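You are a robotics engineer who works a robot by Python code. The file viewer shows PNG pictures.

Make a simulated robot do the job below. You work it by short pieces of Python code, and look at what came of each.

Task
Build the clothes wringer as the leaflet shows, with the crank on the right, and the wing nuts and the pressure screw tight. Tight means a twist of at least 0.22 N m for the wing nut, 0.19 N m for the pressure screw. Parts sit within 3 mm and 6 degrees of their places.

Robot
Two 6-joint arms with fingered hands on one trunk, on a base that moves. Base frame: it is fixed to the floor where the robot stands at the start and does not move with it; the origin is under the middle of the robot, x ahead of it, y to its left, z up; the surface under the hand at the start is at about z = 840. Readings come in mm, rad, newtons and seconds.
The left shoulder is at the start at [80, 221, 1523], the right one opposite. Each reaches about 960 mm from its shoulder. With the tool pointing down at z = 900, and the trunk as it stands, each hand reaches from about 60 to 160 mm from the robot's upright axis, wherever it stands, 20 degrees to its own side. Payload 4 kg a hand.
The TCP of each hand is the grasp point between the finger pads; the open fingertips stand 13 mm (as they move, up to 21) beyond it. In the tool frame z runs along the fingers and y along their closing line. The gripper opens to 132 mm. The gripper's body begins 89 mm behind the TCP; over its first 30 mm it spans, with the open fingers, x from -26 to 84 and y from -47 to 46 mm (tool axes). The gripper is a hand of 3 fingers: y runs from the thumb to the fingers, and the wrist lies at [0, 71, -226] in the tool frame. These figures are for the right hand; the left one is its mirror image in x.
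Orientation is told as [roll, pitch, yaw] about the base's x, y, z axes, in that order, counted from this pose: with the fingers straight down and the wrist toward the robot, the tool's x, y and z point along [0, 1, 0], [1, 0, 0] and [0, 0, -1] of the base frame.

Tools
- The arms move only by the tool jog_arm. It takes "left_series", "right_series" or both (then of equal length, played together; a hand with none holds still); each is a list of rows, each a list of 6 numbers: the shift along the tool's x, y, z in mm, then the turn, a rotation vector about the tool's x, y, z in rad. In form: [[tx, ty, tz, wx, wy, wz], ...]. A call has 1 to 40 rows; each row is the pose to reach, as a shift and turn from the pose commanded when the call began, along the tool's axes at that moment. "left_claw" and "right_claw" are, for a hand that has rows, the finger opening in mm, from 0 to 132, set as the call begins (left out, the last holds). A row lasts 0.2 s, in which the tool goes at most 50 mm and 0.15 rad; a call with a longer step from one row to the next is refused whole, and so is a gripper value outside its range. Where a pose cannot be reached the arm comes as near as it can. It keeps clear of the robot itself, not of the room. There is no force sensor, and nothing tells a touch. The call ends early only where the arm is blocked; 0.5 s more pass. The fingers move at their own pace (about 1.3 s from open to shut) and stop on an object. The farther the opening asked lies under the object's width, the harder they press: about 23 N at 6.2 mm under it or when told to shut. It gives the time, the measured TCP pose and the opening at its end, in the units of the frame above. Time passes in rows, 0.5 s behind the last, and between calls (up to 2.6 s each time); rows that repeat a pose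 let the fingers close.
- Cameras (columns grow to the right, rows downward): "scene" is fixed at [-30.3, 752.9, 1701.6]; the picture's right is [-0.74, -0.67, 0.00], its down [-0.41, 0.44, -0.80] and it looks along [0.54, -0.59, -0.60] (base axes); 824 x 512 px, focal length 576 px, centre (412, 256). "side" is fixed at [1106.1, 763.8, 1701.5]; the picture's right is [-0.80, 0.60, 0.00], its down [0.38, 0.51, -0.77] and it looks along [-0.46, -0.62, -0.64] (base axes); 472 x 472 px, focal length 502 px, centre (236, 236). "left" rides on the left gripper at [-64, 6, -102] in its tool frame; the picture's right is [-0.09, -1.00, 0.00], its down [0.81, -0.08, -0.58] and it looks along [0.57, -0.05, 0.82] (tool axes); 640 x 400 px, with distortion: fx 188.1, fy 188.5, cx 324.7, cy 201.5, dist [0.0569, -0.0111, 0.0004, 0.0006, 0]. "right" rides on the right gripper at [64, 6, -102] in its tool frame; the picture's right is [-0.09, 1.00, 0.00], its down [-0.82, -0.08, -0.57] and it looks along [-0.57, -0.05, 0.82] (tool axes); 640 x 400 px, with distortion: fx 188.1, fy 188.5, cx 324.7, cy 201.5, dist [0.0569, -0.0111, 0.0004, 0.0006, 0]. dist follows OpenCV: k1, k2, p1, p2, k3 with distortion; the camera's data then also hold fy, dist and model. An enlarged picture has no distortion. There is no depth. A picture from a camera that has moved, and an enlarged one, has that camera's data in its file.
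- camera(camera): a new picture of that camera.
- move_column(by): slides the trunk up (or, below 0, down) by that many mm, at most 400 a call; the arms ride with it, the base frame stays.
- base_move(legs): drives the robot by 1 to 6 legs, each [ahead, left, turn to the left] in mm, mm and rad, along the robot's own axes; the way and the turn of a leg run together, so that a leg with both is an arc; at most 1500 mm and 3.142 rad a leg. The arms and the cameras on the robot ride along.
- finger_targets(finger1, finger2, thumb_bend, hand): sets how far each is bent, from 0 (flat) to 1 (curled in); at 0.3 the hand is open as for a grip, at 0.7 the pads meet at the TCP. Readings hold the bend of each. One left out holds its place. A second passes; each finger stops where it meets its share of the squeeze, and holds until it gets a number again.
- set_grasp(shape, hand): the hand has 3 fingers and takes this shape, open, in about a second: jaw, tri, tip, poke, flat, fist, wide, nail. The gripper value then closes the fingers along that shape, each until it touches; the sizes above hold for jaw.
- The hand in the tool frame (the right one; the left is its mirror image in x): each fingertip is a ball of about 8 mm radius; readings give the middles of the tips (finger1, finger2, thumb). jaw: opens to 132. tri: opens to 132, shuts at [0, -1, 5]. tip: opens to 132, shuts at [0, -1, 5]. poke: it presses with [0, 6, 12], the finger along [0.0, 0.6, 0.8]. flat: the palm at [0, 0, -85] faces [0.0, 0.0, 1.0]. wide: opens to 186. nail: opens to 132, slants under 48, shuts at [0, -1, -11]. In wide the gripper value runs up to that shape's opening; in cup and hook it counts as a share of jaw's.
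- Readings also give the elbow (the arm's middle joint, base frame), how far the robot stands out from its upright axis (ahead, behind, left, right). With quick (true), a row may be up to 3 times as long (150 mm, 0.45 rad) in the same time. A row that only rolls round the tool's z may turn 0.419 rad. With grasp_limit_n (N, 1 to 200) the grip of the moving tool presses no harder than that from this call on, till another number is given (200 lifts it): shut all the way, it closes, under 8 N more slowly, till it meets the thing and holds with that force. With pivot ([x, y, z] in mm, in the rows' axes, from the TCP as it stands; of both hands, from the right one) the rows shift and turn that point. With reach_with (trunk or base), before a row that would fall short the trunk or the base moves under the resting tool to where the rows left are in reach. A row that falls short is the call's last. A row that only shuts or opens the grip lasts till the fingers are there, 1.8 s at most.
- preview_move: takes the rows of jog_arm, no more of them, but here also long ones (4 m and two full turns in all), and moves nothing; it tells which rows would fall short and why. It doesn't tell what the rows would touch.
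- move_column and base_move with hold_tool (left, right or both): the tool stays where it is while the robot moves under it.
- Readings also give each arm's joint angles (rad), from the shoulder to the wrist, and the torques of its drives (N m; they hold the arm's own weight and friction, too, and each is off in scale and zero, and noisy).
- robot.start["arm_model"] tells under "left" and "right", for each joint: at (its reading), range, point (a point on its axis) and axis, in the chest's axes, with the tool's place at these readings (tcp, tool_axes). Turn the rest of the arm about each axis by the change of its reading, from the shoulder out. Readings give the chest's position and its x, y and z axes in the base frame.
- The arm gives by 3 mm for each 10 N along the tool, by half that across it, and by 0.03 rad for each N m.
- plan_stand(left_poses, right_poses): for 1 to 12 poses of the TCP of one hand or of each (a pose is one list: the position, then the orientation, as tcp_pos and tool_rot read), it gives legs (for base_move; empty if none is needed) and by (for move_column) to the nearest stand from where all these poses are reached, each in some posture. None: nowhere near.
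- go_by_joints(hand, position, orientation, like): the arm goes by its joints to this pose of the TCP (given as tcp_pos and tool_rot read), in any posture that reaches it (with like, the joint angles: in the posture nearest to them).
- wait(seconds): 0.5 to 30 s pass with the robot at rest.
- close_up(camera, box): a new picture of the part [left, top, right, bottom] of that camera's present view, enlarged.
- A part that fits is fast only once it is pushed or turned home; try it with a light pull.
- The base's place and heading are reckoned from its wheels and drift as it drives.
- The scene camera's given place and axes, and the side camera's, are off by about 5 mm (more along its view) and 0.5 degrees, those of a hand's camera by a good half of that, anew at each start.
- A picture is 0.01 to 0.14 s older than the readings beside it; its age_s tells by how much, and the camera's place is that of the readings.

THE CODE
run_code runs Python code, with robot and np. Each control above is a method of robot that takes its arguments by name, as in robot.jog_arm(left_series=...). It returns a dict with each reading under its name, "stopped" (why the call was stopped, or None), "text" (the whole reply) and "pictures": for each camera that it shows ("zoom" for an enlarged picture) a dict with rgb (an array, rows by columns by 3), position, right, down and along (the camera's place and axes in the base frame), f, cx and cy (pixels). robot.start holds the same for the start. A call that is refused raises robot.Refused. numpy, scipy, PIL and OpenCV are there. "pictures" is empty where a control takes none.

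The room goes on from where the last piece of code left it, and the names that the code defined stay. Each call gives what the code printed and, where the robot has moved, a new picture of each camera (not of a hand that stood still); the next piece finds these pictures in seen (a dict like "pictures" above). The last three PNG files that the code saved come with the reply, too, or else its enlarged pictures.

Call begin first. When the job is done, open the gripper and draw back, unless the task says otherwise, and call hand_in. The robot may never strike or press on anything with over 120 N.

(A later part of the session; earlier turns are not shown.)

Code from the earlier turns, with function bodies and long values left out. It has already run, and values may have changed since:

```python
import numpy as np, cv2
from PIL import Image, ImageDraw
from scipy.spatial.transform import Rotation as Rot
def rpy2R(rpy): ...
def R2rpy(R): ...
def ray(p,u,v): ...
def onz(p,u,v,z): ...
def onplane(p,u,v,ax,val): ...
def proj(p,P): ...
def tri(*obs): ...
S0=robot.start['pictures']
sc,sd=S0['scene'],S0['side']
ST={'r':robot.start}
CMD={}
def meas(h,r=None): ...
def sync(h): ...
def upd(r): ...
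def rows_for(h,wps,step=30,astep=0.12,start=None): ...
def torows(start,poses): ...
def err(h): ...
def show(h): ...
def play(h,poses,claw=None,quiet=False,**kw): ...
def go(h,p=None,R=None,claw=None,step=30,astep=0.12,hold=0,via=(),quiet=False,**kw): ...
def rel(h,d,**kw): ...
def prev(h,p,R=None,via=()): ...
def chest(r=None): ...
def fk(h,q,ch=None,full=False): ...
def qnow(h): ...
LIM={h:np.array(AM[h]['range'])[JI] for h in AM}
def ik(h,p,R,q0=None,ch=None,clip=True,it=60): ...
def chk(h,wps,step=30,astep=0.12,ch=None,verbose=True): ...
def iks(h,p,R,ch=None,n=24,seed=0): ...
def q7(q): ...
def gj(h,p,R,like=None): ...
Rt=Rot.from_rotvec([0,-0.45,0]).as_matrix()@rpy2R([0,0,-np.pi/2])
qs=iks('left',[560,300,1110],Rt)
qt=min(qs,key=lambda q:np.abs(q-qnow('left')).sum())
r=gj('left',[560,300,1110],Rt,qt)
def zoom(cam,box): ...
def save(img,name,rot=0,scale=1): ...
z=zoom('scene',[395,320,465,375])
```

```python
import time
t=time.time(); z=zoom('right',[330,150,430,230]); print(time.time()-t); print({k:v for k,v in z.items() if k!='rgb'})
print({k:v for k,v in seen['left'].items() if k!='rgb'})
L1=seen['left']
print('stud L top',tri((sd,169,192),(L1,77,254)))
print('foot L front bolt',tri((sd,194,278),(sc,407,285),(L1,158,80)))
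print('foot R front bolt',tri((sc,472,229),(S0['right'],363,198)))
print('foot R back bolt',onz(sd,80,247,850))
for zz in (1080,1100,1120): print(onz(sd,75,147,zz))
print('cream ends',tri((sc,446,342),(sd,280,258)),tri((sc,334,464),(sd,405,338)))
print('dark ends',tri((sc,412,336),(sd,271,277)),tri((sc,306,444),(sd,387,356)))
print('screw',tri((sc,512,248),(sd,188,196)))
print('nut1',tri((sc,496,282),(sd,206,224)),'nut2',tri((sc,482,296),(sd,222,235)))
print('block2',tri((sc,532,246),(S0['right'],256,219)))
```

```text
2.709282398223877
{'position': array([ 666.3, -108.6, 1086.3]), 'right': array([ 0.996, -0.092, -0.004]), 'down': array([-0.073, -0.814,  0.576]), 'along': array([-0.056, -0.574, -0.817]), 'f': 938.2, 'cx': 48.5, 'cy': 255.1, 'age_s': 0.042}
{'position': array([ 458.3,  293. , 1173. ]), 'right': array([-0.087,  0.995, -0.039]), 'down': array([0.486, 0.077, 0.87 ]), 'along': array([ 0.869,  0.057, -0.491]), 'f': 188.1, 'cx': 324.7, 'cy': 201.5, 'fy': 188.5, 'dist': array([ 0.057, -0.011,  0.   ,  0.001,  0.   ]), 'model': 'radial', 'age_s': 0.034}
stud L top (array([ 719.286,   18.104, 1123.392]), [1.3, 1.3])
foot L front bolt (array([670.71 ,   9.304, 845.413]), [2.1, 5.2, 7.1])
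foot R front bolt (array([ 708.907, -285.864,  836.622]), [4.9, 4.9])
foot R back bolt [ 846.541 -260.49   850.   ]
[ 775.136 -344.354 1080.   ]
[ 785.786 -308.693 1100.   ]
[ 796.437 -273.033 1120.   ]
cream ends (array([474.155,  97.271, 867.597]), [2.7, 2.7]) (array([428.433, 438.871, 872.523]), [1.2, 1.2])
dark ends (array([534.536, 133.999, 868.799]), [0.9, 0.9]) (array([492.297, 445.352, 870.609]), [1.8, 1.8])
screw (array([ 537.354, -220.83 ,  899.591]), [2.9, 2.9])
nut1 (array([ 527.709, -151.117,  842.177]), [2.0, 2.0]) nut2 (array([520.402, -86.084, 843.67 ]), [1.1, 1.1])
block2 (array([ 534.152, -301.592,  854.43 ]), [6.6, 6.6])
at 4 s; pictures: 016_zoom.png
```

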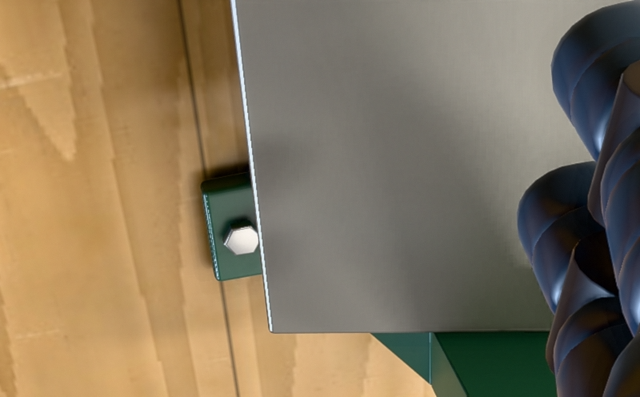

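```python
def yawrange(h,P,ch,tilt=0,stepd=10,margin=0.03):
    s='';qprev=None
    for yd in range(-180,181,stepd):
        R=rpy2R([0,-tilt,np.radians(yd)])
        az=np.arctan2(P[1]-ch[0][1]-(220 if h=='left' else -220),P[0]-ch[0][0]-75)
        rel_=(np.radians(yd)-az+np.pi)%(2*np.pi)-np.pi
        q0=np.array([az if h=='left' else -az,0.6,1.2,-0.6*np.sin(rel_)*(1 if h=='right' else -1),-1.6,-rel_*(1 if h=='right' else -1)])
        q,e=ik(h,np.array(P,float),R,q0,ch,it=30)
        m=min((q-LIM[h][:,0]).min(),(LIM[h][:,1]-q).min())
        s+='#' if e<1 and m>margin else ('+' if e<1 else '.')
    return s
print(' '*34+'-180     -90       0        90     180')
c0,C0=chest()
for dz in (0,60):
  for dx in (0,-80):
    for h in ('left','right'):
        for n,P in (('nutL',[719,18,1115]),('screw',[757,-127,1140]),('nutR',[797,-272,1115])):
            print(f'{dz:4d}{dx:5d} {h:6s}{n:6s}'.ljust(33),yawrange(h,P,(c0+[dx,0,dz],C0)))
```

```text
-180     -90       0        90     180
   0    0 left  nutL              ##########..............##########.+#
   0    0 left  screw             #.............................###.+##
   0    0 left  nutR              .....................................
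   0    0 right nutL              ##.##########................########
   0    0 right screw             +.##########...............#########+
   0    0 right nutR              .######......................######..
   0  -80 left  nutL              ###...........................####..#
   0  -80 left  screw             .....................................
   0  -80 left  nutR              .....................................
   0  -80 right nutL              ##.##..............................##
   0  -80 right screw             +.##..............................##+
   0  -80 right nutR              .....................................
  60    0 left  nutL              ########.................#########.+#
  60    0 left  screw             .....................................
  60    0 left  nutR              .....................................
  60    0 right nutL              ##.########...................#######
  60    0 right screw             +.########..................########+
  60    0 right nutR              .#####.........................####+.
  60  -80 left  nutL              #................................#.+#
  60  -80 left  screw             .....................................
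  60  -80 left  nutR              .....................................
  60  -80 right nutL              .....................................
  60  -80 right screw             .....................................
  60  -80 right nutR              .....................................
at 4 s; pictures: none, as the robot has not moved
```

```python
print(' '*34+'-180     -90       0        90     180')
for dz in (60,-60,-180):
    for d in (450,500,550,600,650):
        print(f'dz{dz:5d} d{d:5d}'.ljust(33),yawrange('right',[80+d,-221,1115],(c0+[0,0,dz],C0)))
for tilt in (0.15,0.3):
    for d in (500,550,600,650):
        print(f'tilt{tilt} dz 60 d{d:5d}'.ljust(33),yawrange('right',[80+d,-221,1115],(c0+[0,0,60],C0),tilt=tilt))
z=zoom('scene',[380,330,700,512]); 
z=zoom('side',[300,230,472,400])
```

```text
-180     -90       0        90     180
dz   60 d  450                    .########+.................+########.
dz   60 d  500                    .#########.................#########.
dz   60 d  550                    .##########...............##########.
dz   60 d  600                    .###########.............###########.
dz   60 d  650                    .###########.............###########.
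dz  -60 d  450                    .+#####.......................#####+.
dz  -60 d  500                    .+#####+.....................+#####+.
dz  -60 d  550                    .+######+...................+######+.
dz  -60 d  600                    .+#######+.................+#######+.
dz  -60 d  650                    .+#########...............##########.
dz -180 d  450                    .....................................
dz -180 d  500                    ..+...............................+..
dz -180 d  550                    ..###+.........................+###..
dz -180 d  600                    ..#####.......................#####..
dz -180 d  650                    .+######+...................+######+.
tilt0.15 dz 60 d  500             .+########.................#########.
tilt0.15 dz 60 d  550             .##########...............##########.
tilt0.15 dz 60 d  600             .###########.............###########.
tilt0.15 dz 60 d  650             .###############.....###############.
tilt0.3 dz 60 d  500              .+########.................########+.
tilt0.3 dz 60 d  550              .+#########...............#########+.
tilt0.3 dz 60 d  600              .###########+...........+###########.
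tilt0.3 dz 60 d  650              .##############+.....+##############.
at 4 s; pictures: 017_zoom.png, 018_zoom.png
```

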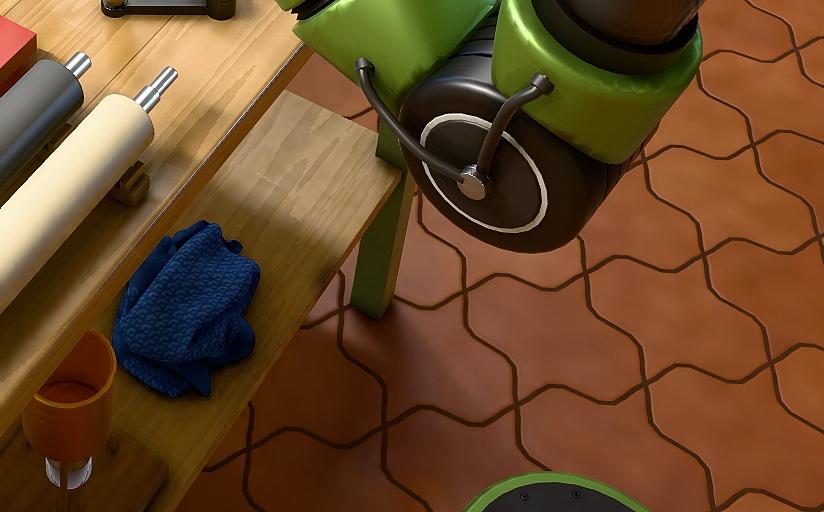

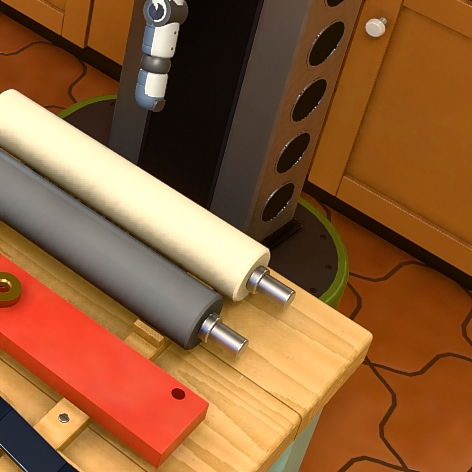

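```python
def col(by,**kw):
    r=upd(robot.move_column(by=float(by),**kw)); sync('left');sync('right'); print('column',r['stopped'],r['trunk travel left (down, up)'],r['chest position']); return r
col(58)
wp=[([640,-172,1050],rpy2R([0,-0.25,0])),([540,-200,1130],rpy2R([0,-0.75,0]))]
chk('right',wp)
r=prev('right',*wp[1],via=wp[:1])
```

```text
column None [-834.0, 6.0] [5.6, 1.0, 1580.9]
chk right worst 51.7 margin 0.0 q [-0.06  0.01  2.08 -0.   -2.01  0.06]
right hand would fall short: row 1, 2, 3, 4, 5 (row 1: joint 5 at its end (1 is at the shoulder); short by 11.0 mm and 0.122 rad; no clear posture reaches the last pose from here; it does with the base -71.0 mm ahead and 71.0 to the left; it does with the tool turned by [0.14, -0.192, 0.122] rad about the base axes; with reach_with the robot looks for a place from which the rows are in reach)
right fingertips at the last pose, as now bent (base frame): [[594.0, -189.0, 1179.0], [594.0, -213.0, 1178.0], [484.0, -200.0, 1077.0]]
at 6 s; pictures: scene, right, left, side
```

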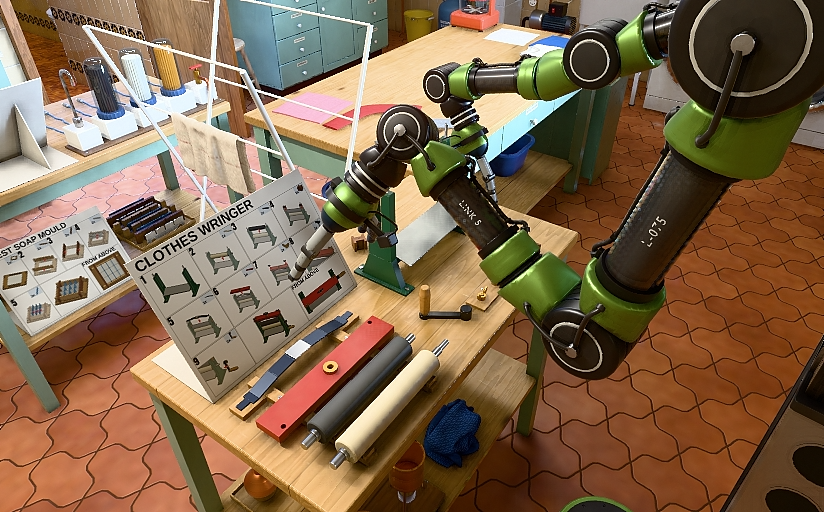

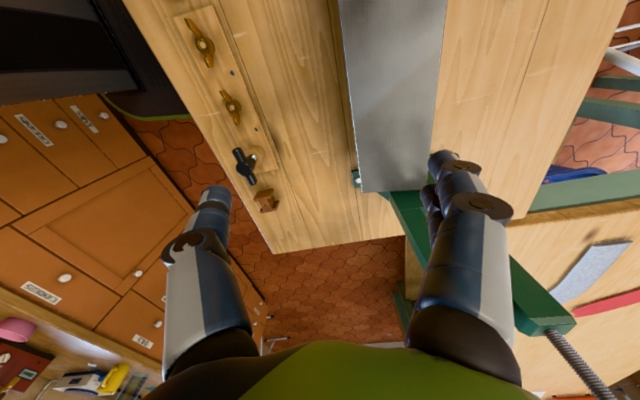

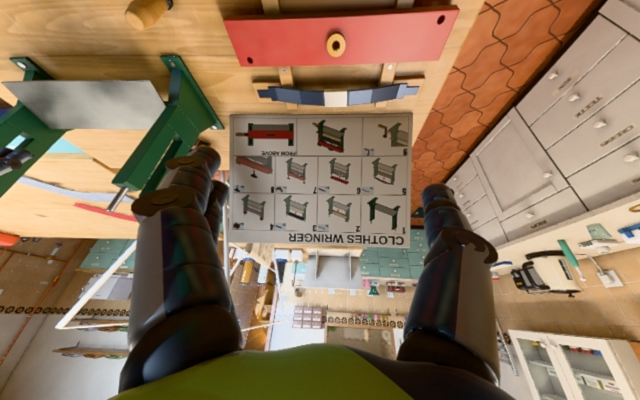

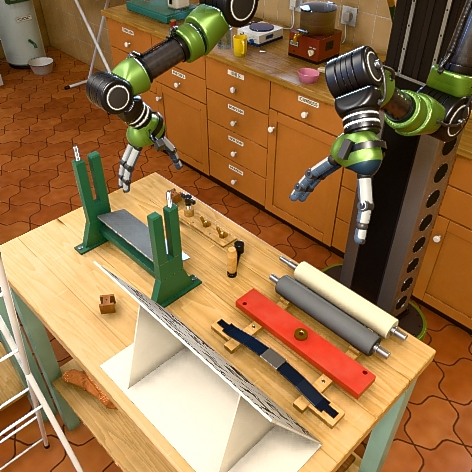

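```python
TH=np.radians(6.8); ZT=835.
FC=np.array([757.,-127,0])
def Rz(a): return Rot.from_rotvec([0,0,a]).as_matrix()
def Rx(a): return Rot.from_rotvec([a,0,0]).as_matrix()
def Ry(a): return Rot.from_rotvec([0,a,0]).as_matrix()
def mkboxes():
    B={}
    F=Rz(TH)
    B['table']=(np.array([720,20,ZT-20.]),F,np.array([290,500,20.]))
    for s,n in((1,'upL'),(-1,'upR')):
        B[n]=(FC+F@[0,s*146,0]+[0,0,980],F,np.array([32,12,145.]))
    B['tray']=(FC+F@[-20,0,0]+[0,0,900],F,np.array([55,135,30.]))
    Ll=F@Ry(0.36)
    B['leaflet']=(np.array([783,291,960.]),Ll,np.array([4,210,135.]))
    B['parts']=(np.array([560,295,870.]),F,np.array([130,175,25.]))
    B['crank']=(np.array([580,42,880.]),F,np.array([12,12,45.]))
    B['screw']=(np.array([537,-221,875.]),F,np.array([25,25,35.]))
    return B
BOX=mkboxes()
def spheres(h,q,w=132,ch=None):
    P,Q,pts,axs=fk(h,q,ch,True); m=1 if h=='right' else -1
    S=[]
    for x,sy in((12,1),(-12,1),(0,-1)):
        for f in (0,0.33,0.66,1):
            S.append((P+Q@[x,sy*((w/2+8)*(1-f)+40*f+(12 if 0<f<1 and w<60 else 0)),5-95*f],9+5*f,'finger'))
    S+=[(P+Q@[0,0,-120],48,'palm'),(P+Q@[m*66,6,-112],26,'cam'),(P+Q@[0,30,-170],48,'hand'),(pts[4],60,'wrist'),(pts[2],68,'elbow')]
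    for f in (0.25,0.5,0.75): S.append((pts[2]*(1-f)+pts[4]*f,48,'fore')); S.append((pts[1]*(1-f)+pts[2]*f,55,'upper'))
    return S
def clear(h,q,w=132,ch=None,skip=()):
    best=(1e9,None,None)
    for c,r_,n in spheres(h,q,w,ch):
        for bn,(o,M,hs) in BOX.items():
            if bn in skip: continue
            d=np.linalg.norm(np.maximum(np.abs(M.T@(c-o))-hs,0))-r_
            if d<best[0]: best=(round(d),n,bn)
    o='left' if h=='right' else 'right'
    if 'other' not in skip:
        So=spheres(o,qnow(o),ST['r'][o+'_width'],ch)
        for c,r_,n in spheres(h,q,w,ch):
            for c2,r2,n2 in So:
                d=np.linalg.norm(c-c2)-r_-r2
                if d<best[0]: best=(round(d),n,'other '+n2)
    return best
def jpath(h,qt,n=12,q0=None,w=None,verbose=False,skip=()):
    q0=qnow(h) if q0 is None else q0; w=ST['r'][h+'_width'] if w is None else w; out=[]
    for s in np.linspace(0,1,n+1):
        q=q0*(1-s)+qt*s; c=clear(h,q,w,skip=skip); out.append(c)
        if verbose: P,Q=fk(h,q); print(P.round(0),R2rpy(Q).round(2),c)
    return min(out[1:],key=lambda c:c[0])
def best_ik(h,p,R,ch=None,q0=None):
    qs=iks(h,p,R,ch); q0=qnow(h) if q0 is None else q0
    qs=[q for q in qs if q[4]<0.3] or qs
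    return min(qs,key=lambda q:np.abs(q-q0).sum()) if qs else None
Rr=Ry(-0.3)@rpy2R([0,0,np.pi/2])
qt=best_ik('right',[560,-230,1170],Rr); print(qt); jpath('right',qt,verbose=True)
```

```text
[-0.15   0.21   1.966 -0.783 -1.887 -1.678]
[ 656. -174. 1046.] [ 0. -0. -0.] (69, 'finger', 'upR')
[ 671. -173. 1044.] [ 0.02 -0.08  0.14] (75, 'finger', 'upR')
[ 681. -171. 1046.] [ 0.02 -0.16  0.27] (74, 'palm', 'upR')
[ 687. -170. 1050.] [ 0.01 -0.22  0.42] (73, 'palm', 'upR')
[ 688. -170. 1057.] [-0.03 -0.27  0.57] (75, 'palm', 'upR')
[ 685. -172. 1066.] [-0.07 -0.3   0.72] (80, 'palm', 'upR')
[ 678. -175. 1076.] [-0.12 -0.31  0.87] (89, 'palm', 'upR')
[ 667. -179. 1088.] [-0.18 -0.3   1.01] (101, 'palm', 'upR')
[ 653. -185. 1102.] [-0.22 -0.26  1.15] (108, 'finger', 'upR')
[ 634. -194. 1117.] [-0.26 -0.22  1.28] (117, 'finger', 'upR')
[ 613. -204. 1133.] [-0.29 -0.15  1.39] (132, 'finger', 'upR')
[ 588. -216. 1151.] [-0.3  -0.08  1.48] (152, 'finger', 'upR')
[ 560. -230. 1170.] [-0.3  -0.    1.57] (178, 'finger', 'upR')
at 6 s; pictures: none, as the robot has not moved
```

```python
gj('right',[560,-230,1170],Rr,qt)
c0,C0=chest(); print(c0)
def marg(h,q): return min((q-LIM[h][:,0]).min(),(LIM[h][:,1]-q).min())
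def trace(h,poses,ch,n=10):
    res=[]
    for q in iks(h,*poses[0],ch=ch,n=n):
        m=marg(h,q);ok=True;q0=q.copy()
        for p,R in rows_for(h,poses[1:],40,0.2,start=poses[0]):
            q,e=ik(h,p,R,q,ch,it=20); m=min(m,marg(h,q))
            if e>1: ok=False;break
        if ok: res.append((round(m,2),q0.round(2),q.round(2)))
    return sorted(res,key=lambda x:-x[0])
ch=(c0+[100,-120,0],C0)
for h in('left','right'):
  for yaw in (np.pi,0):
    for beta in (-0.4,-0.2,0,0.2,0.4):
      for tilt in (0,0.3):
        R=Rz(TH)@Ry(-tilt)@Rx(beta)@rpy2R([0,0,yaw])
        ps=[(np.array([452,290,870.]),R),(np.array([520,200,1140.]),R),(np.array([757,-127,1150.]),R),(np.array([757,-127,960.]),R)]
        t=trace(h,ps,ch,6)
        if t: print(h,round(yaw,1),beta,tilt,t[0])
```

```text
right pos [ 560.4 -229.1 1169.4] rot [-0.302  0.001  1.572] w 131.9 err [ 0.4  0.9 -0.6] [-0.001 -0.002  0.001] q [-0.15  0.2   1.98 -0.78 -1.89 -1.68] t 9.5
[   2.3    0.9 1580.9]
at 10 s; pictures: scene, right, side
```

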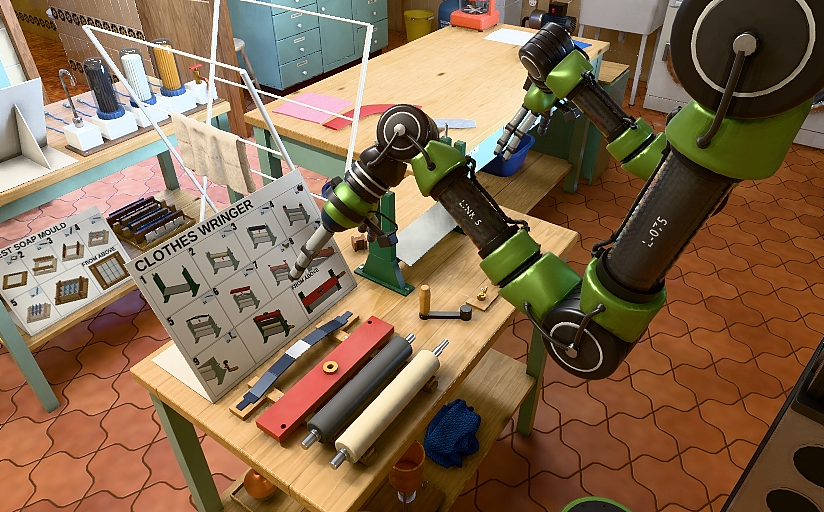

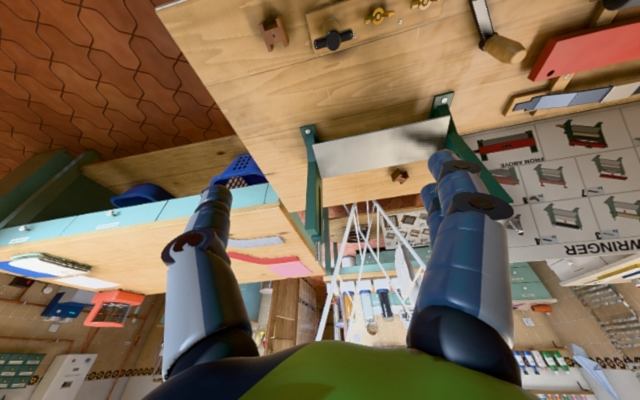

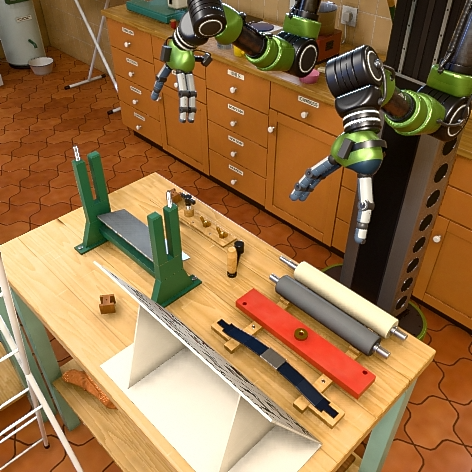

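```python
def fast_ik(h,p,R,ch):
    out=[]
    az=np.arctan2(p[1]-ch[0][1]-(220 if h=='left' else -220),p[0]-ch[0][0]-75)
    for q7_ in (-2.6,-1.2,0,1.2,2.6):
        q,e=ik(h,np.array(p,float),R,np.array([az if h=='left' else -az,0.4,1.4,0.3*np.sign(q7_),-1.4,q7_]),ch,it=25)
        if e<0.5 and not any(np.abs(q-o).max()<0.05 for o in out): out.append(q)
    return sorted(out,key=lambda q:-marg(h,q))
for bx,by in ((0,0),(100,-120),(80,100)):
  ch=(c0+[bx,by,0],C0); print('stand',bx,by)
  for h in('left','right'):
    for yaw,beta,tilt in ((np.pi,-0.3,0),(np.pi,0,0),(np.pi,0.3,0),(0,0,0),(0,0,0.4)):
        R=Rz(TH)@Ry(-tilt)@Rx(beta)@rpy2R([0,0,yaw]); s=''
        for P in ([452,290,870],[660,310,870],[520,200,1140],[757,-127,1150],[757,-127,960]):
            qs=fast_ik(h,P,R,ch); s+=(f' m{marg(h,qs[0]):.2f} q7{qs[0][5]:5.1f}|' if qs else '      --      |')
        print(f'{h:6s}{yaw:4.1f}{beta:5.1f}{tilt:4.1f}',s)
```

```text
stand 0 0
left   3.1 -0.3 0.0  m0.36 q7  2.6|      --      | m0.03 q7 -3.0| m0.60 q7 -2.4|      --      |
left   3.1  0.0 0.0       --      |      --      | m0.02 q7 -3.0|      --      |      --      |
left   3.1  0.3 0.0  m0.17 q7 -2.8| m0.30 q7 -2.5| m0.00 q7 -3.0|      --      |      --      |
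left   0.0  0.0 0.0  m0.03 q7 -0.1|      --      |      --      |      --      |      --      |
left   0.0  0.0 0.4  m0.32 q7 -0.1|      --      |      --      |      --      |      --      |
right  3.1 -0.3 0.0       --      |      --      | m0.50 q7 -2.5|      --      |      --      |
right  3.1  0.0 0.0       --      |      --      | m0.53 q7 -2.5|      --      |      --      |
right  3.1  0.3 0.0       --      |      --      | m0.58 q7 -2.4|      --      |      --      |
right  0.0  0.0 0.0       --      |      --      |      --      |      --      |      --      |
right  0.0  0.0 0.4       --      |      --      |      --      | m0.02 q7  0.0|      --      |
stand 100 -120
left   3.1 -0.3 0.0  m0.82 q7  2.2| m0.69 q7  2.3| m0.03 q7  3.0| m0.41 q7 -2.6| m0.47 q7 -2.5|
left   3.1  0.0 0.0  m0.73 q7  2.3| m0.42 q7  2.6| m0.03 q7  3.0| m0.38 q7 -2.6| m0.64 q7 -2.4|
left   3.1  0.3 0.0  m0.38 q7  2.6| m0.03 q7  3.0|      --      | m0.36 q7 -2.6|      --      |
left   0.0  0.0 0.0  m0.03 q7 -0.4|      --      |      --      |      --      |      --      |
left   0.0  0.0 0.4  m0.36 q7 -0.5| m0.51 q7 -0.3|      --      |      --      | m0.41 q7  0.5|
right  3.1 -0.3 0.0       --      |      --      | m0.52 q7 -2.2| m0.10 q7 -2.9| m0.47 q7 -2.5|
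right  3.1  0.0 0.0       --      |      --      | m0.57 q7 -2.2| m0.11 q7 -2.9| m0.25 q7 -2.8|
right  3.1  0.3 0.0       --      |      --      | m0.72 q7 -2.1| m0.12 q7 -2.9| m0.01 q7 -3.0|
right  0.0  0.0 0.0       --      |      --      | m0.14 q7  0.8|      --      |      --      |
right  0.0  0.0 0.4       --      |      --      | m0.04 q7  1.0|      --      | m0.43 q7  0.2|
stand 80 100
left   3.1 -0.3 0.0  m0.02 q7  3.0| m0.01 q7  3.0| m0.28 q7 -2.7| m0.80 q7 -2.2|      --      |
left   3.1  0.0 0.0  m0.32 q7 -2.7| m0.13 q7 -2.9| m0.29 q7 -2.7|      --      |      --      |
left   3.1  0.3 0.0  m0.63 q7 -2.4| m0.45 q7 -2.6| m0.23 q7 -2.8|      --      |      --      |
left   0.0  0.0 0.0       --      |      --      |      --      |      --      |      --      |
left   0.0  0.0 0.4  m0.34 q7  0.2| m0.44 q7  0.1|      --      |      --      |      --      |
right  3.1 -0.3 0.0  m0.40 q7 -1.8|      --      | m0.36 q7 -2.6| m0.00 q7  3.0|      --      |
right  3.1  0.0 0.0  m0.81 q7 -1.9|      --      | m0.45 q7 -2.6|      --      | m0.07 q7  2.9|
right  3.1  0.3 0.0  m0.90 q7 -1.9|      --      | m0.51 q7 -2.5|      --      | m0.27 q7  2.7|
right  0.0  0.0 0.0       --      |      --      |      --      |      --      |      --      |
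right  0.0  0.0 0.4  m0.56 q7  0.8|      --      |      --      |      --      | m0.33 q7 -0.1|
at 10 s; pictures: none, as the robot has not moved
```

```python
import pickle,os
VIEWS=[]   # dict(cam, pics=[...], tcp=(p,R))
def cam(c): 
    r=upd(robot.camera(camera=c)); return r['pictures'][c]
def boxat(p,P,mag):
    H,W=p['rgb'].shape[:2]; u,v=proj(p,P)[0]; w,h=W/mag,H/mag
    l=np.clip(u-w/2,0,W-w); t=np.clip(v-h/2,0,H-h)
    return [round(l),round(t),round(l+w),round(t+h)]
def shoot(c,targets=(),wait=True):
    if wait: upd(robot.wait(seconds=0.6))
    p=cam(c); V=dict(cam=c,pics=[p],id=len(VIEWS),base=ST['r'].get('robot x, y, heading'))
    if c in('left','right'): V['tcp']=meas(c)
    for P,mag in targets:
        V['pics'].append(zoom(c,boxat(p,P,mag)))
    for i,pp in enumerate(V['pics']): pp['cam']=c; pp['vid']=V['id']; pp['pid']=i
    VIEWS.append(V); return V
def sheet(ims,name,cols=2,W=640):
    ims=[Image.fromarray(np.asarray(i['rgb'] if isinstance(i,dict) else i).astype(np.uint8)) for i in ims]
    ims=[i.resize((W,int(i.height*W/i.width)),Image.LANCZOS) for i in ims]; H=max(i.height for i in ims)
    S=Image.new('RGB',(W*cols,H*((len(ims)+cols-1)//cols)))
    for k,i in enumerate(ims): S.paste(i,((k%cols)*W,(k//cols)*H))
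    S.save(name)
def gsafe(h,p,R,minc=25,skip=()):
    qs=fast_ik(h,p,R,chest())
    if not qs: print('no ik',p,R2rpy(R)); return False
    qs=[q for q in qs if q[4]<0.3] or qs
    qt=min(qs,key=lambda q:np.abs(q-qnow(h)).sum()); c=jpath(h,qt,skip=skip)
    if c[0]<minc: print('too near',c,p); return False
    try: gj(h,p,R,qt)
    except robot.Refused as e: print('refused',e); return False
    return True
LV=[([520,300,1000],Ry(0.0)@rpy2R([0,0,-1.9]),[([520,300,860],1.6)]),
    ([560,400,1000],Rx(0.0)@rpy2R([0,0,-2.6]),[([540,330,860],1.6)]),
    ([520,170,1020],Ry(0.2)@rpy2R([0,0,-2.3]),[([550,100,860],1.6)]),
    ([600,250,1020],Ry(-0.35)@rpy2R([0,0,-1.2]),[([720,260,880],1.6)])]
n0=len(VIEWS)
for p,R,t in LV:
    if gsafe('left',p,R): shoot('left',t)
sheet([pp for V in VIEWS[n0:] for pp in V['pics']],'a.png')
for V in VIEWS: print([ (pp['position'],pp['along']) for pp in V['pics']])
```

```text
left pos [519.9 300.7 999.6] rot [-0.003 -0.002 -1.903] w 131.7 err [-0.1  0.7 -0.4] [-0.001  0.003 -0.003] q [ 0.03  0.09  1.64 -0.65 -1.46 -1.95] t 10.9
left pos [560.8 400.3 999.8] rot [-0.003 -0.002 -2.604] w 131.7 err [ 0.8  0.3 -0.2] [ 0.002  0.003 -0.004] q [ 0.33  0.16  1.55 -0.16 -1.03 -2.9 ] t 13.3
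left pos [ 520.2  170.3 1019.3] rot [-0.152 -0.128 -2.291] w 131.7 err [ 0.2  0.3 -0.7] [ 0.005 -0.002 -0.001] q [-0.23  0.18  1.59 -0.56 -1.59 -2.18] t 15.7
left pos [ 600.4  249.5 1020.4] rot [ 0.329 -0.123 -1.219] w 131.7 err [ 0.4 -0.5  0.4] [ 0.002 -0.     0.002] q [-0.08  0.23  1.51 -0.65 -1.7  -1.1 ] t 18.2
[(array([ 457.3,  315.1, 1101.6]), array([ 0.558, -0.139, -0.818])), (array([ 457.3,  315.1, 1101.6]), array([ 0.558, -0.139, -0.818]))]
[(array([ 523.4,  452.3, 1101.9]), array([ 0.337, -0.463, -0.82 ])), (array([ 523.4,  452.3, 1101.9]), array([ 0.337, -0.463, -0.82 ]))]
[(array([ 489.7,  207.9, 1130.1]), array([ 0.289, -0.343, -0.894])), (array([ 489.7,  207.9, 1130.1]), array([ 0.289, -0.343, -0.894]))]
[(array([ 510.8,  220.9, 1095.4]), array([ 0.763,  0.258, -0.593])), (array([ 510.8,  220.9, 1095.4]), array([ 0.763,  0.258, -0.593]))]
at 19 s; pictures: scene, left, side, a.png
```

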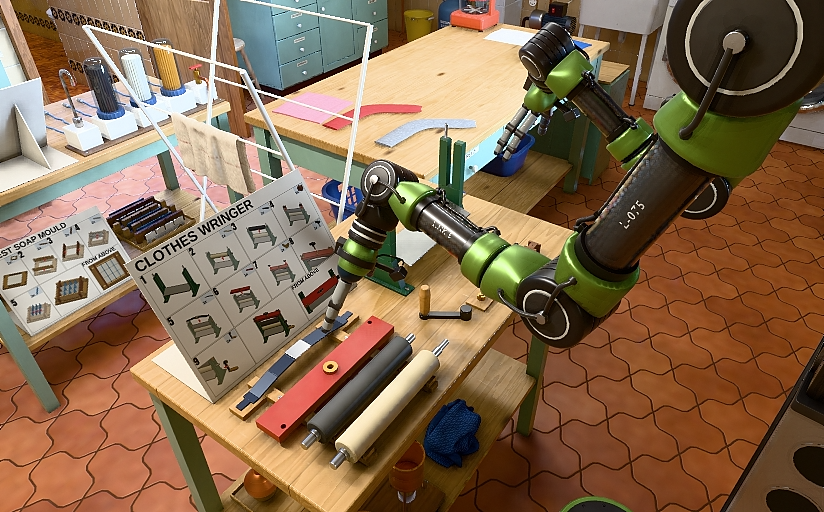

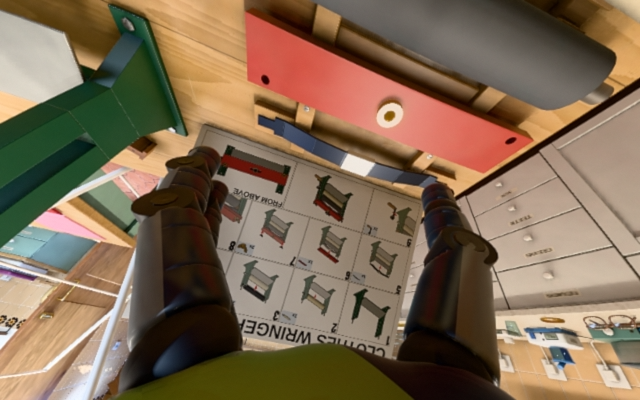

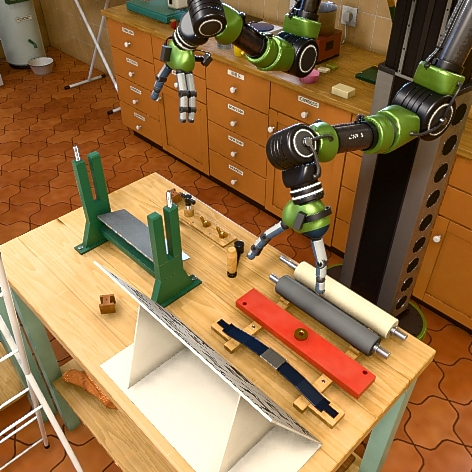

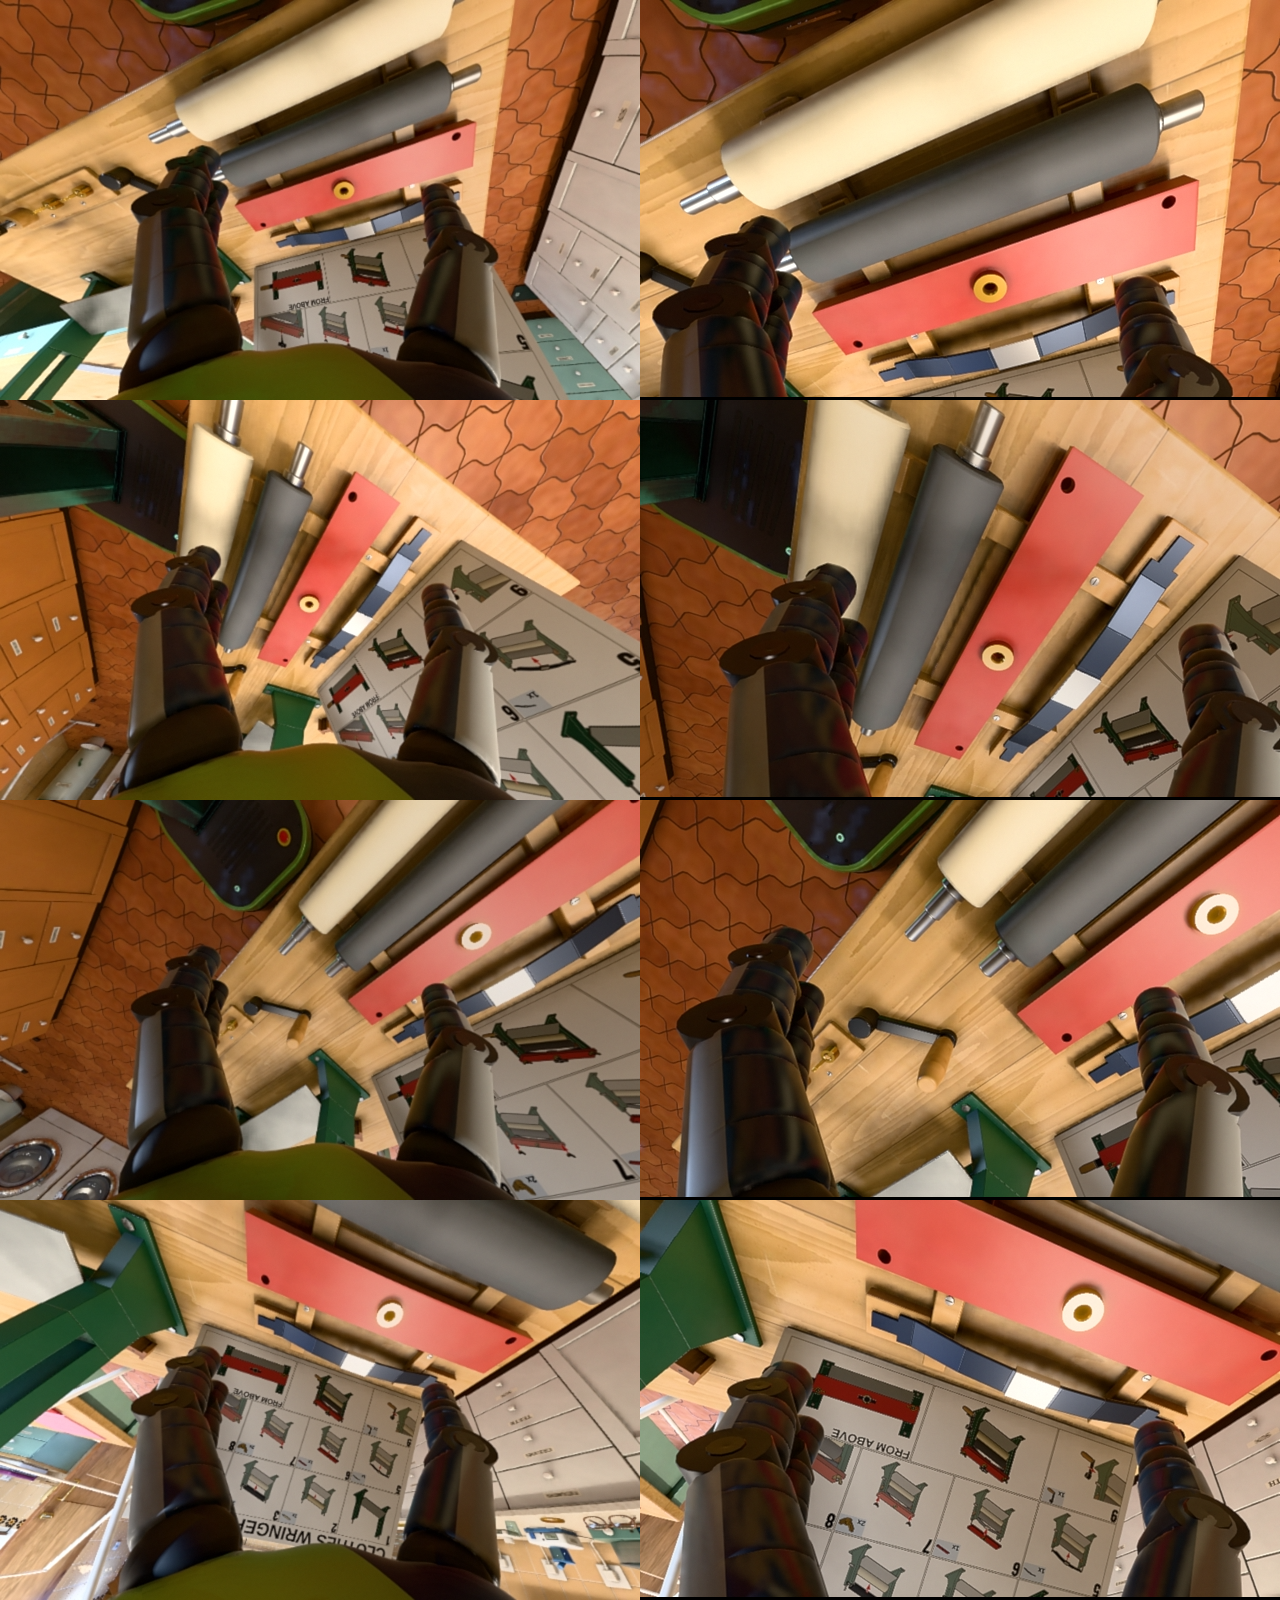

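```python
LV=[([560,130,1150],Ry(-0.1)@rpy2R([0,0,-2.3]),[([740,20,1000],1.6)]),
    ([600,200,1200],Ry(-0.1)@rpy2R([0,0,-2.6]),[([740,0,1050],2.5)]),
    ([560,300,1050],Ry(-0.2)@rpy2R([0,0,1.7]),[([520,280,860],1.6)]),
    ([560,150,1050],Ry(-0.2)@rpy2R([0,0,2.2]),[([540,60,860],2)]),
   ]
n0=len(VIEWS)
for p,R,t in LV:
    if gsafe('left',p,R): shoot('left',t)
gsafe('left',[400,520,1120],Ry(-0.2)@rpy2R([0,0,2.4]))
sheet([pp for V in VIEWS[n0:] for pp in V['pics']],'a.png')
```

```text
left pos [ 558.9  129.8 1151. ] rot [ 0.077  0.069 -2.296] w 131.7 err [-1.1 -0.2  1. ] [ 0.    -0.003  0.001] q [-0.34  0.22  1.9  -0.68 -1.68 -2.16] t 20.6
left pos [ 600.1  199.4 1200.1] rot [ 0.054  0.081 -2.597] w 131.7 err [ 0.1 -0.6  0.1] [-0.004  0.003  0.001] q [-0.13  0.3   1.95 -0.42 -1.57 -2.6 ] t 22.6
refused it found no way there; nothing moved
left pos [ 560.2  150.4 1049.4] rot [-0.159  0.112  2.187] w 131.7 err [ 0.2  0.4 -0.6] [ 0.002  0.006 -0.004] q [-0.04  0.04  1.8   0.56 -1.23  2.15] t 28.8
left pos [ 400.1  521.5 1120. ] rot [-0.129  0.149  2.388] w 131.7 err [0.1 1.5 0. ] [-0.006  0.003 -0.003] q [ 1.    0.14  1.89  0.92 -1.9   1.73] t 32.6
at 33 s; pictures: scene, left, side, a.png
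```

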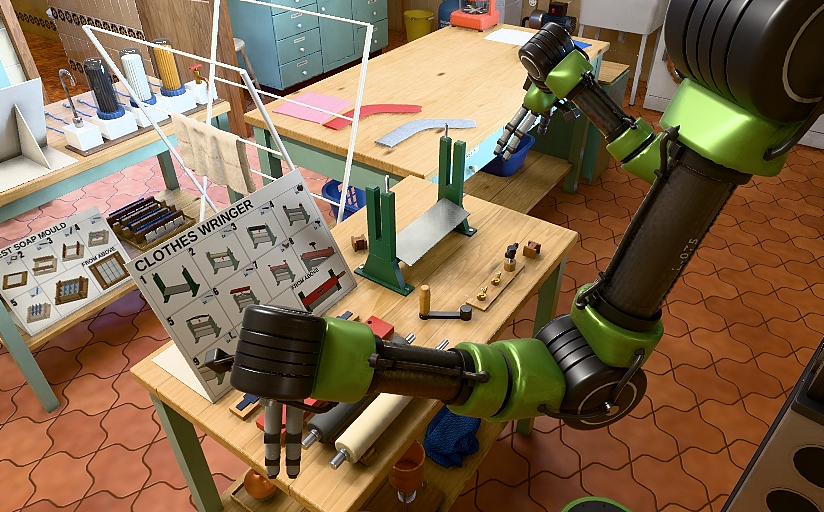

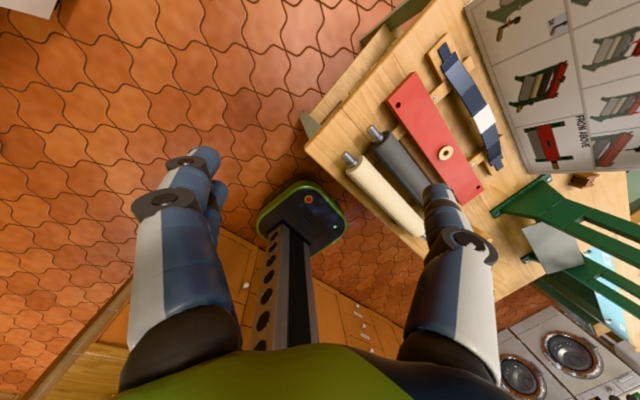

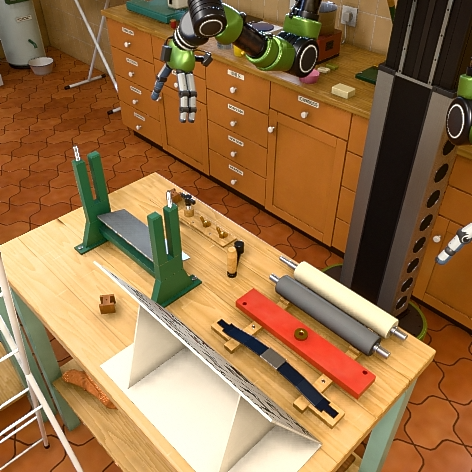

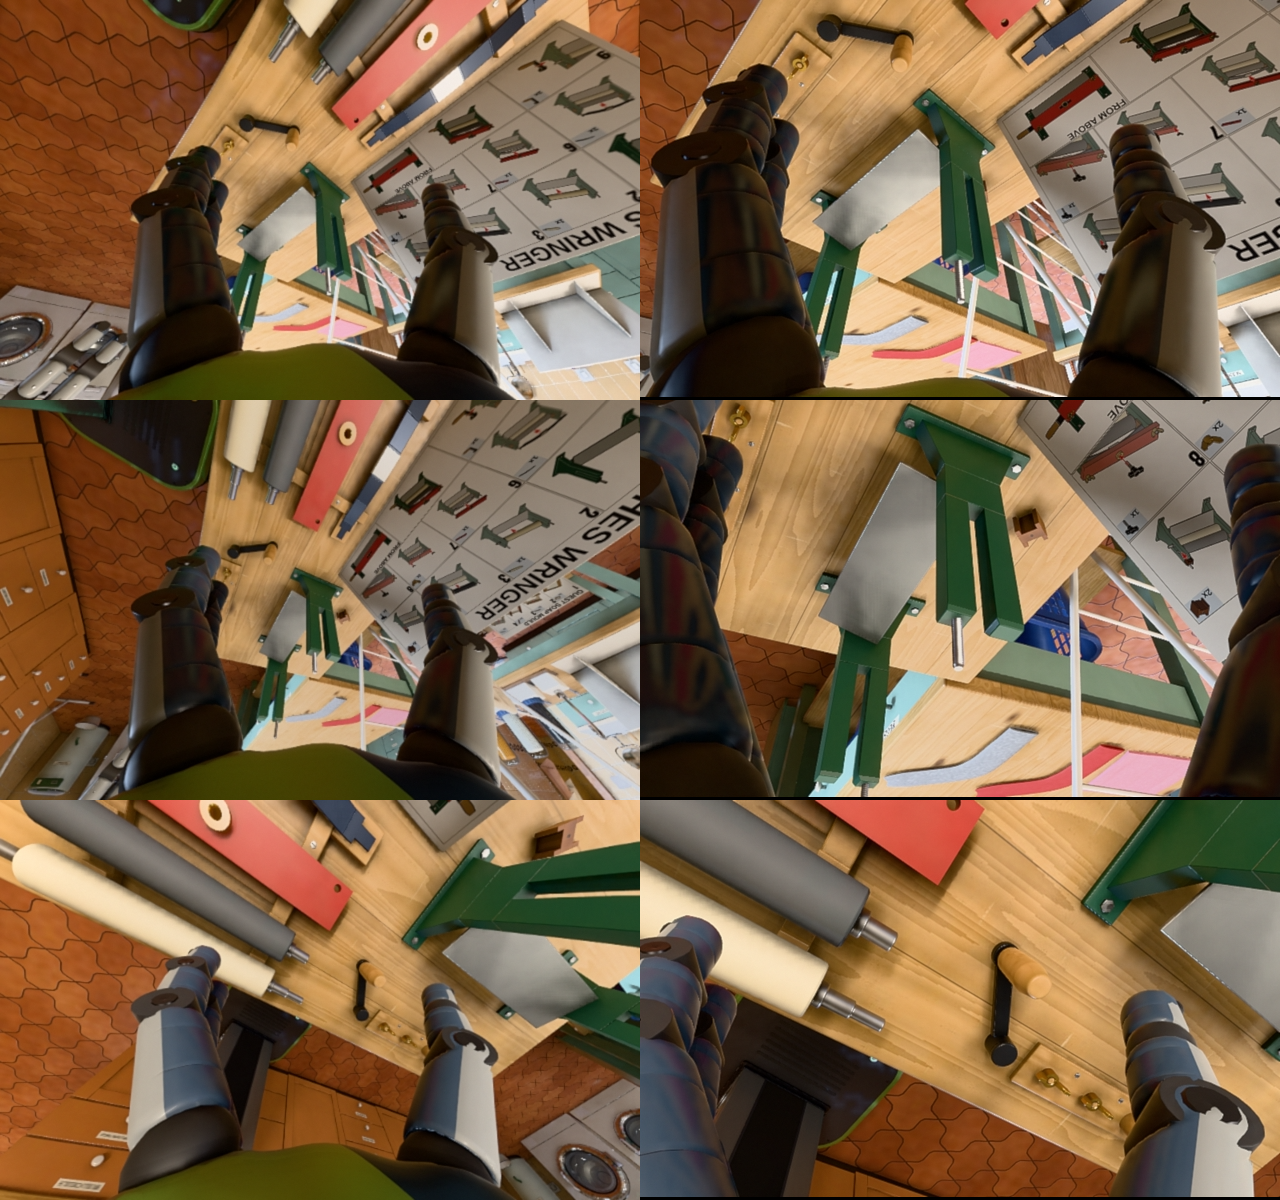

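```python
shoot('left',[([560,300,860],2.2)])
RV=[([540,-150,1000],Ry(0.0)@rpy2R([0,0,1.7]),[([530,-150,850],1.8)]),
    ([560,-270,1000],Ry(0.0)@rpy2R([0,0,2.6]),[([530,-200,850],1.8)]),
    ([560,-40,1030],Ry(0.0)@rpy2R([0,0,1.7]),[([560,20,860],1.8)]),
    ([700,-270,1200],Ry(0.0)@rpy2R([0,0,1.9]),[([780,-275,1090],3)]),
    ([680,-110,1210],Ry(0.0)@rpy2R([0,0,2.4]),[([740,20,1090],3),([874,-37,850],5)]),
    ([720,-130,1210],Ry(0.0)@rpy2R([0,0,-2.4]),[([780,-275,1090],3),([600,-150,850],2.5)]),
    ([560,-130,1030],Ry(0.0)@rpy2R([0,0,-2.0]),[([530,-170,850],1.8)]),
   ]
n0=len(VIEWS)
for p,R,t in RV:
    if gsafe('right',p,R): shoot('right',t)
ims=[pp for V in VIEWS[n0:] for pp in V['pics']]
sheet(ims[:8],'a.png');sheet(ims[8:],'b.png')
```

```text
right pos [ 540.4 -150.6  999.9] rot [-0.002  0.     1.704] w 131.9 err [ 0.4 -0.6 -0.1] [ 0.    -0.002  0.004] q [-0.3   0.24  1.45 -0.7  -1.77 -1.51] t 35.6
right pos [ 559.4 -269.7 1000. ] rot [0.    0.002 2.596] w 131.9 err [-0.6  0.3  0. ] [-0.001 -0.002 -0.004] q [ 0.03  0.1   1.63 -0.36 -1.12 -2.57] t 38.1
right pos [ 560.1  -38.8 1030.6] rot [0.001 0.005 1.698] w 131.9 err [0.1 1.2 0.6] [-0.005  0.    -0.002] q [-0.49  0.42  1.27 -0.69 -1.89 -1.36] t 40.7
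right pos [ 700.5 -271.2 1200.3] rot [-0.003 -0.001  1.899] w 131.9 err [ 0.5 -1.2  0.3] [ 0.002 -0.003 -0.001] q [-0.03  0.69  1.32 -0.67 -1.72 -2.07] t 43.8
right pos [ 680.4 -110.8 1208.8] rot [ 0.004 -0.002  2.4  ] w 131.9 err [ 0.4 -0.8 -1.2] [-0.002  0.004  0.   ] q [-0.28  0.63  1.46 -0.58 -1.66 -2.3 ] t 45.7
right pos [ 721.  -130.1 1210.2] rot [-0.004 -0.004 -2.4  ] w 131.9 err [ 1.  -0.1  0.2] [ 0.     0.006 -0.   ] q [-0.07  0.68  1.37  0.41 -1.48  2.56] t 52.1
right pos [ 559.3 -129.  1029. ] rot [ 0.    -0.001 -1.999] w 131.9 err [-0.7  1.  -1. ] [-0.001  0.     0.001] q [-0.06  0.18  1.6   0.61 -1.44  2.08] t 54.6
at 55 s; pictures: scene, right, side, a.png, b.png
```

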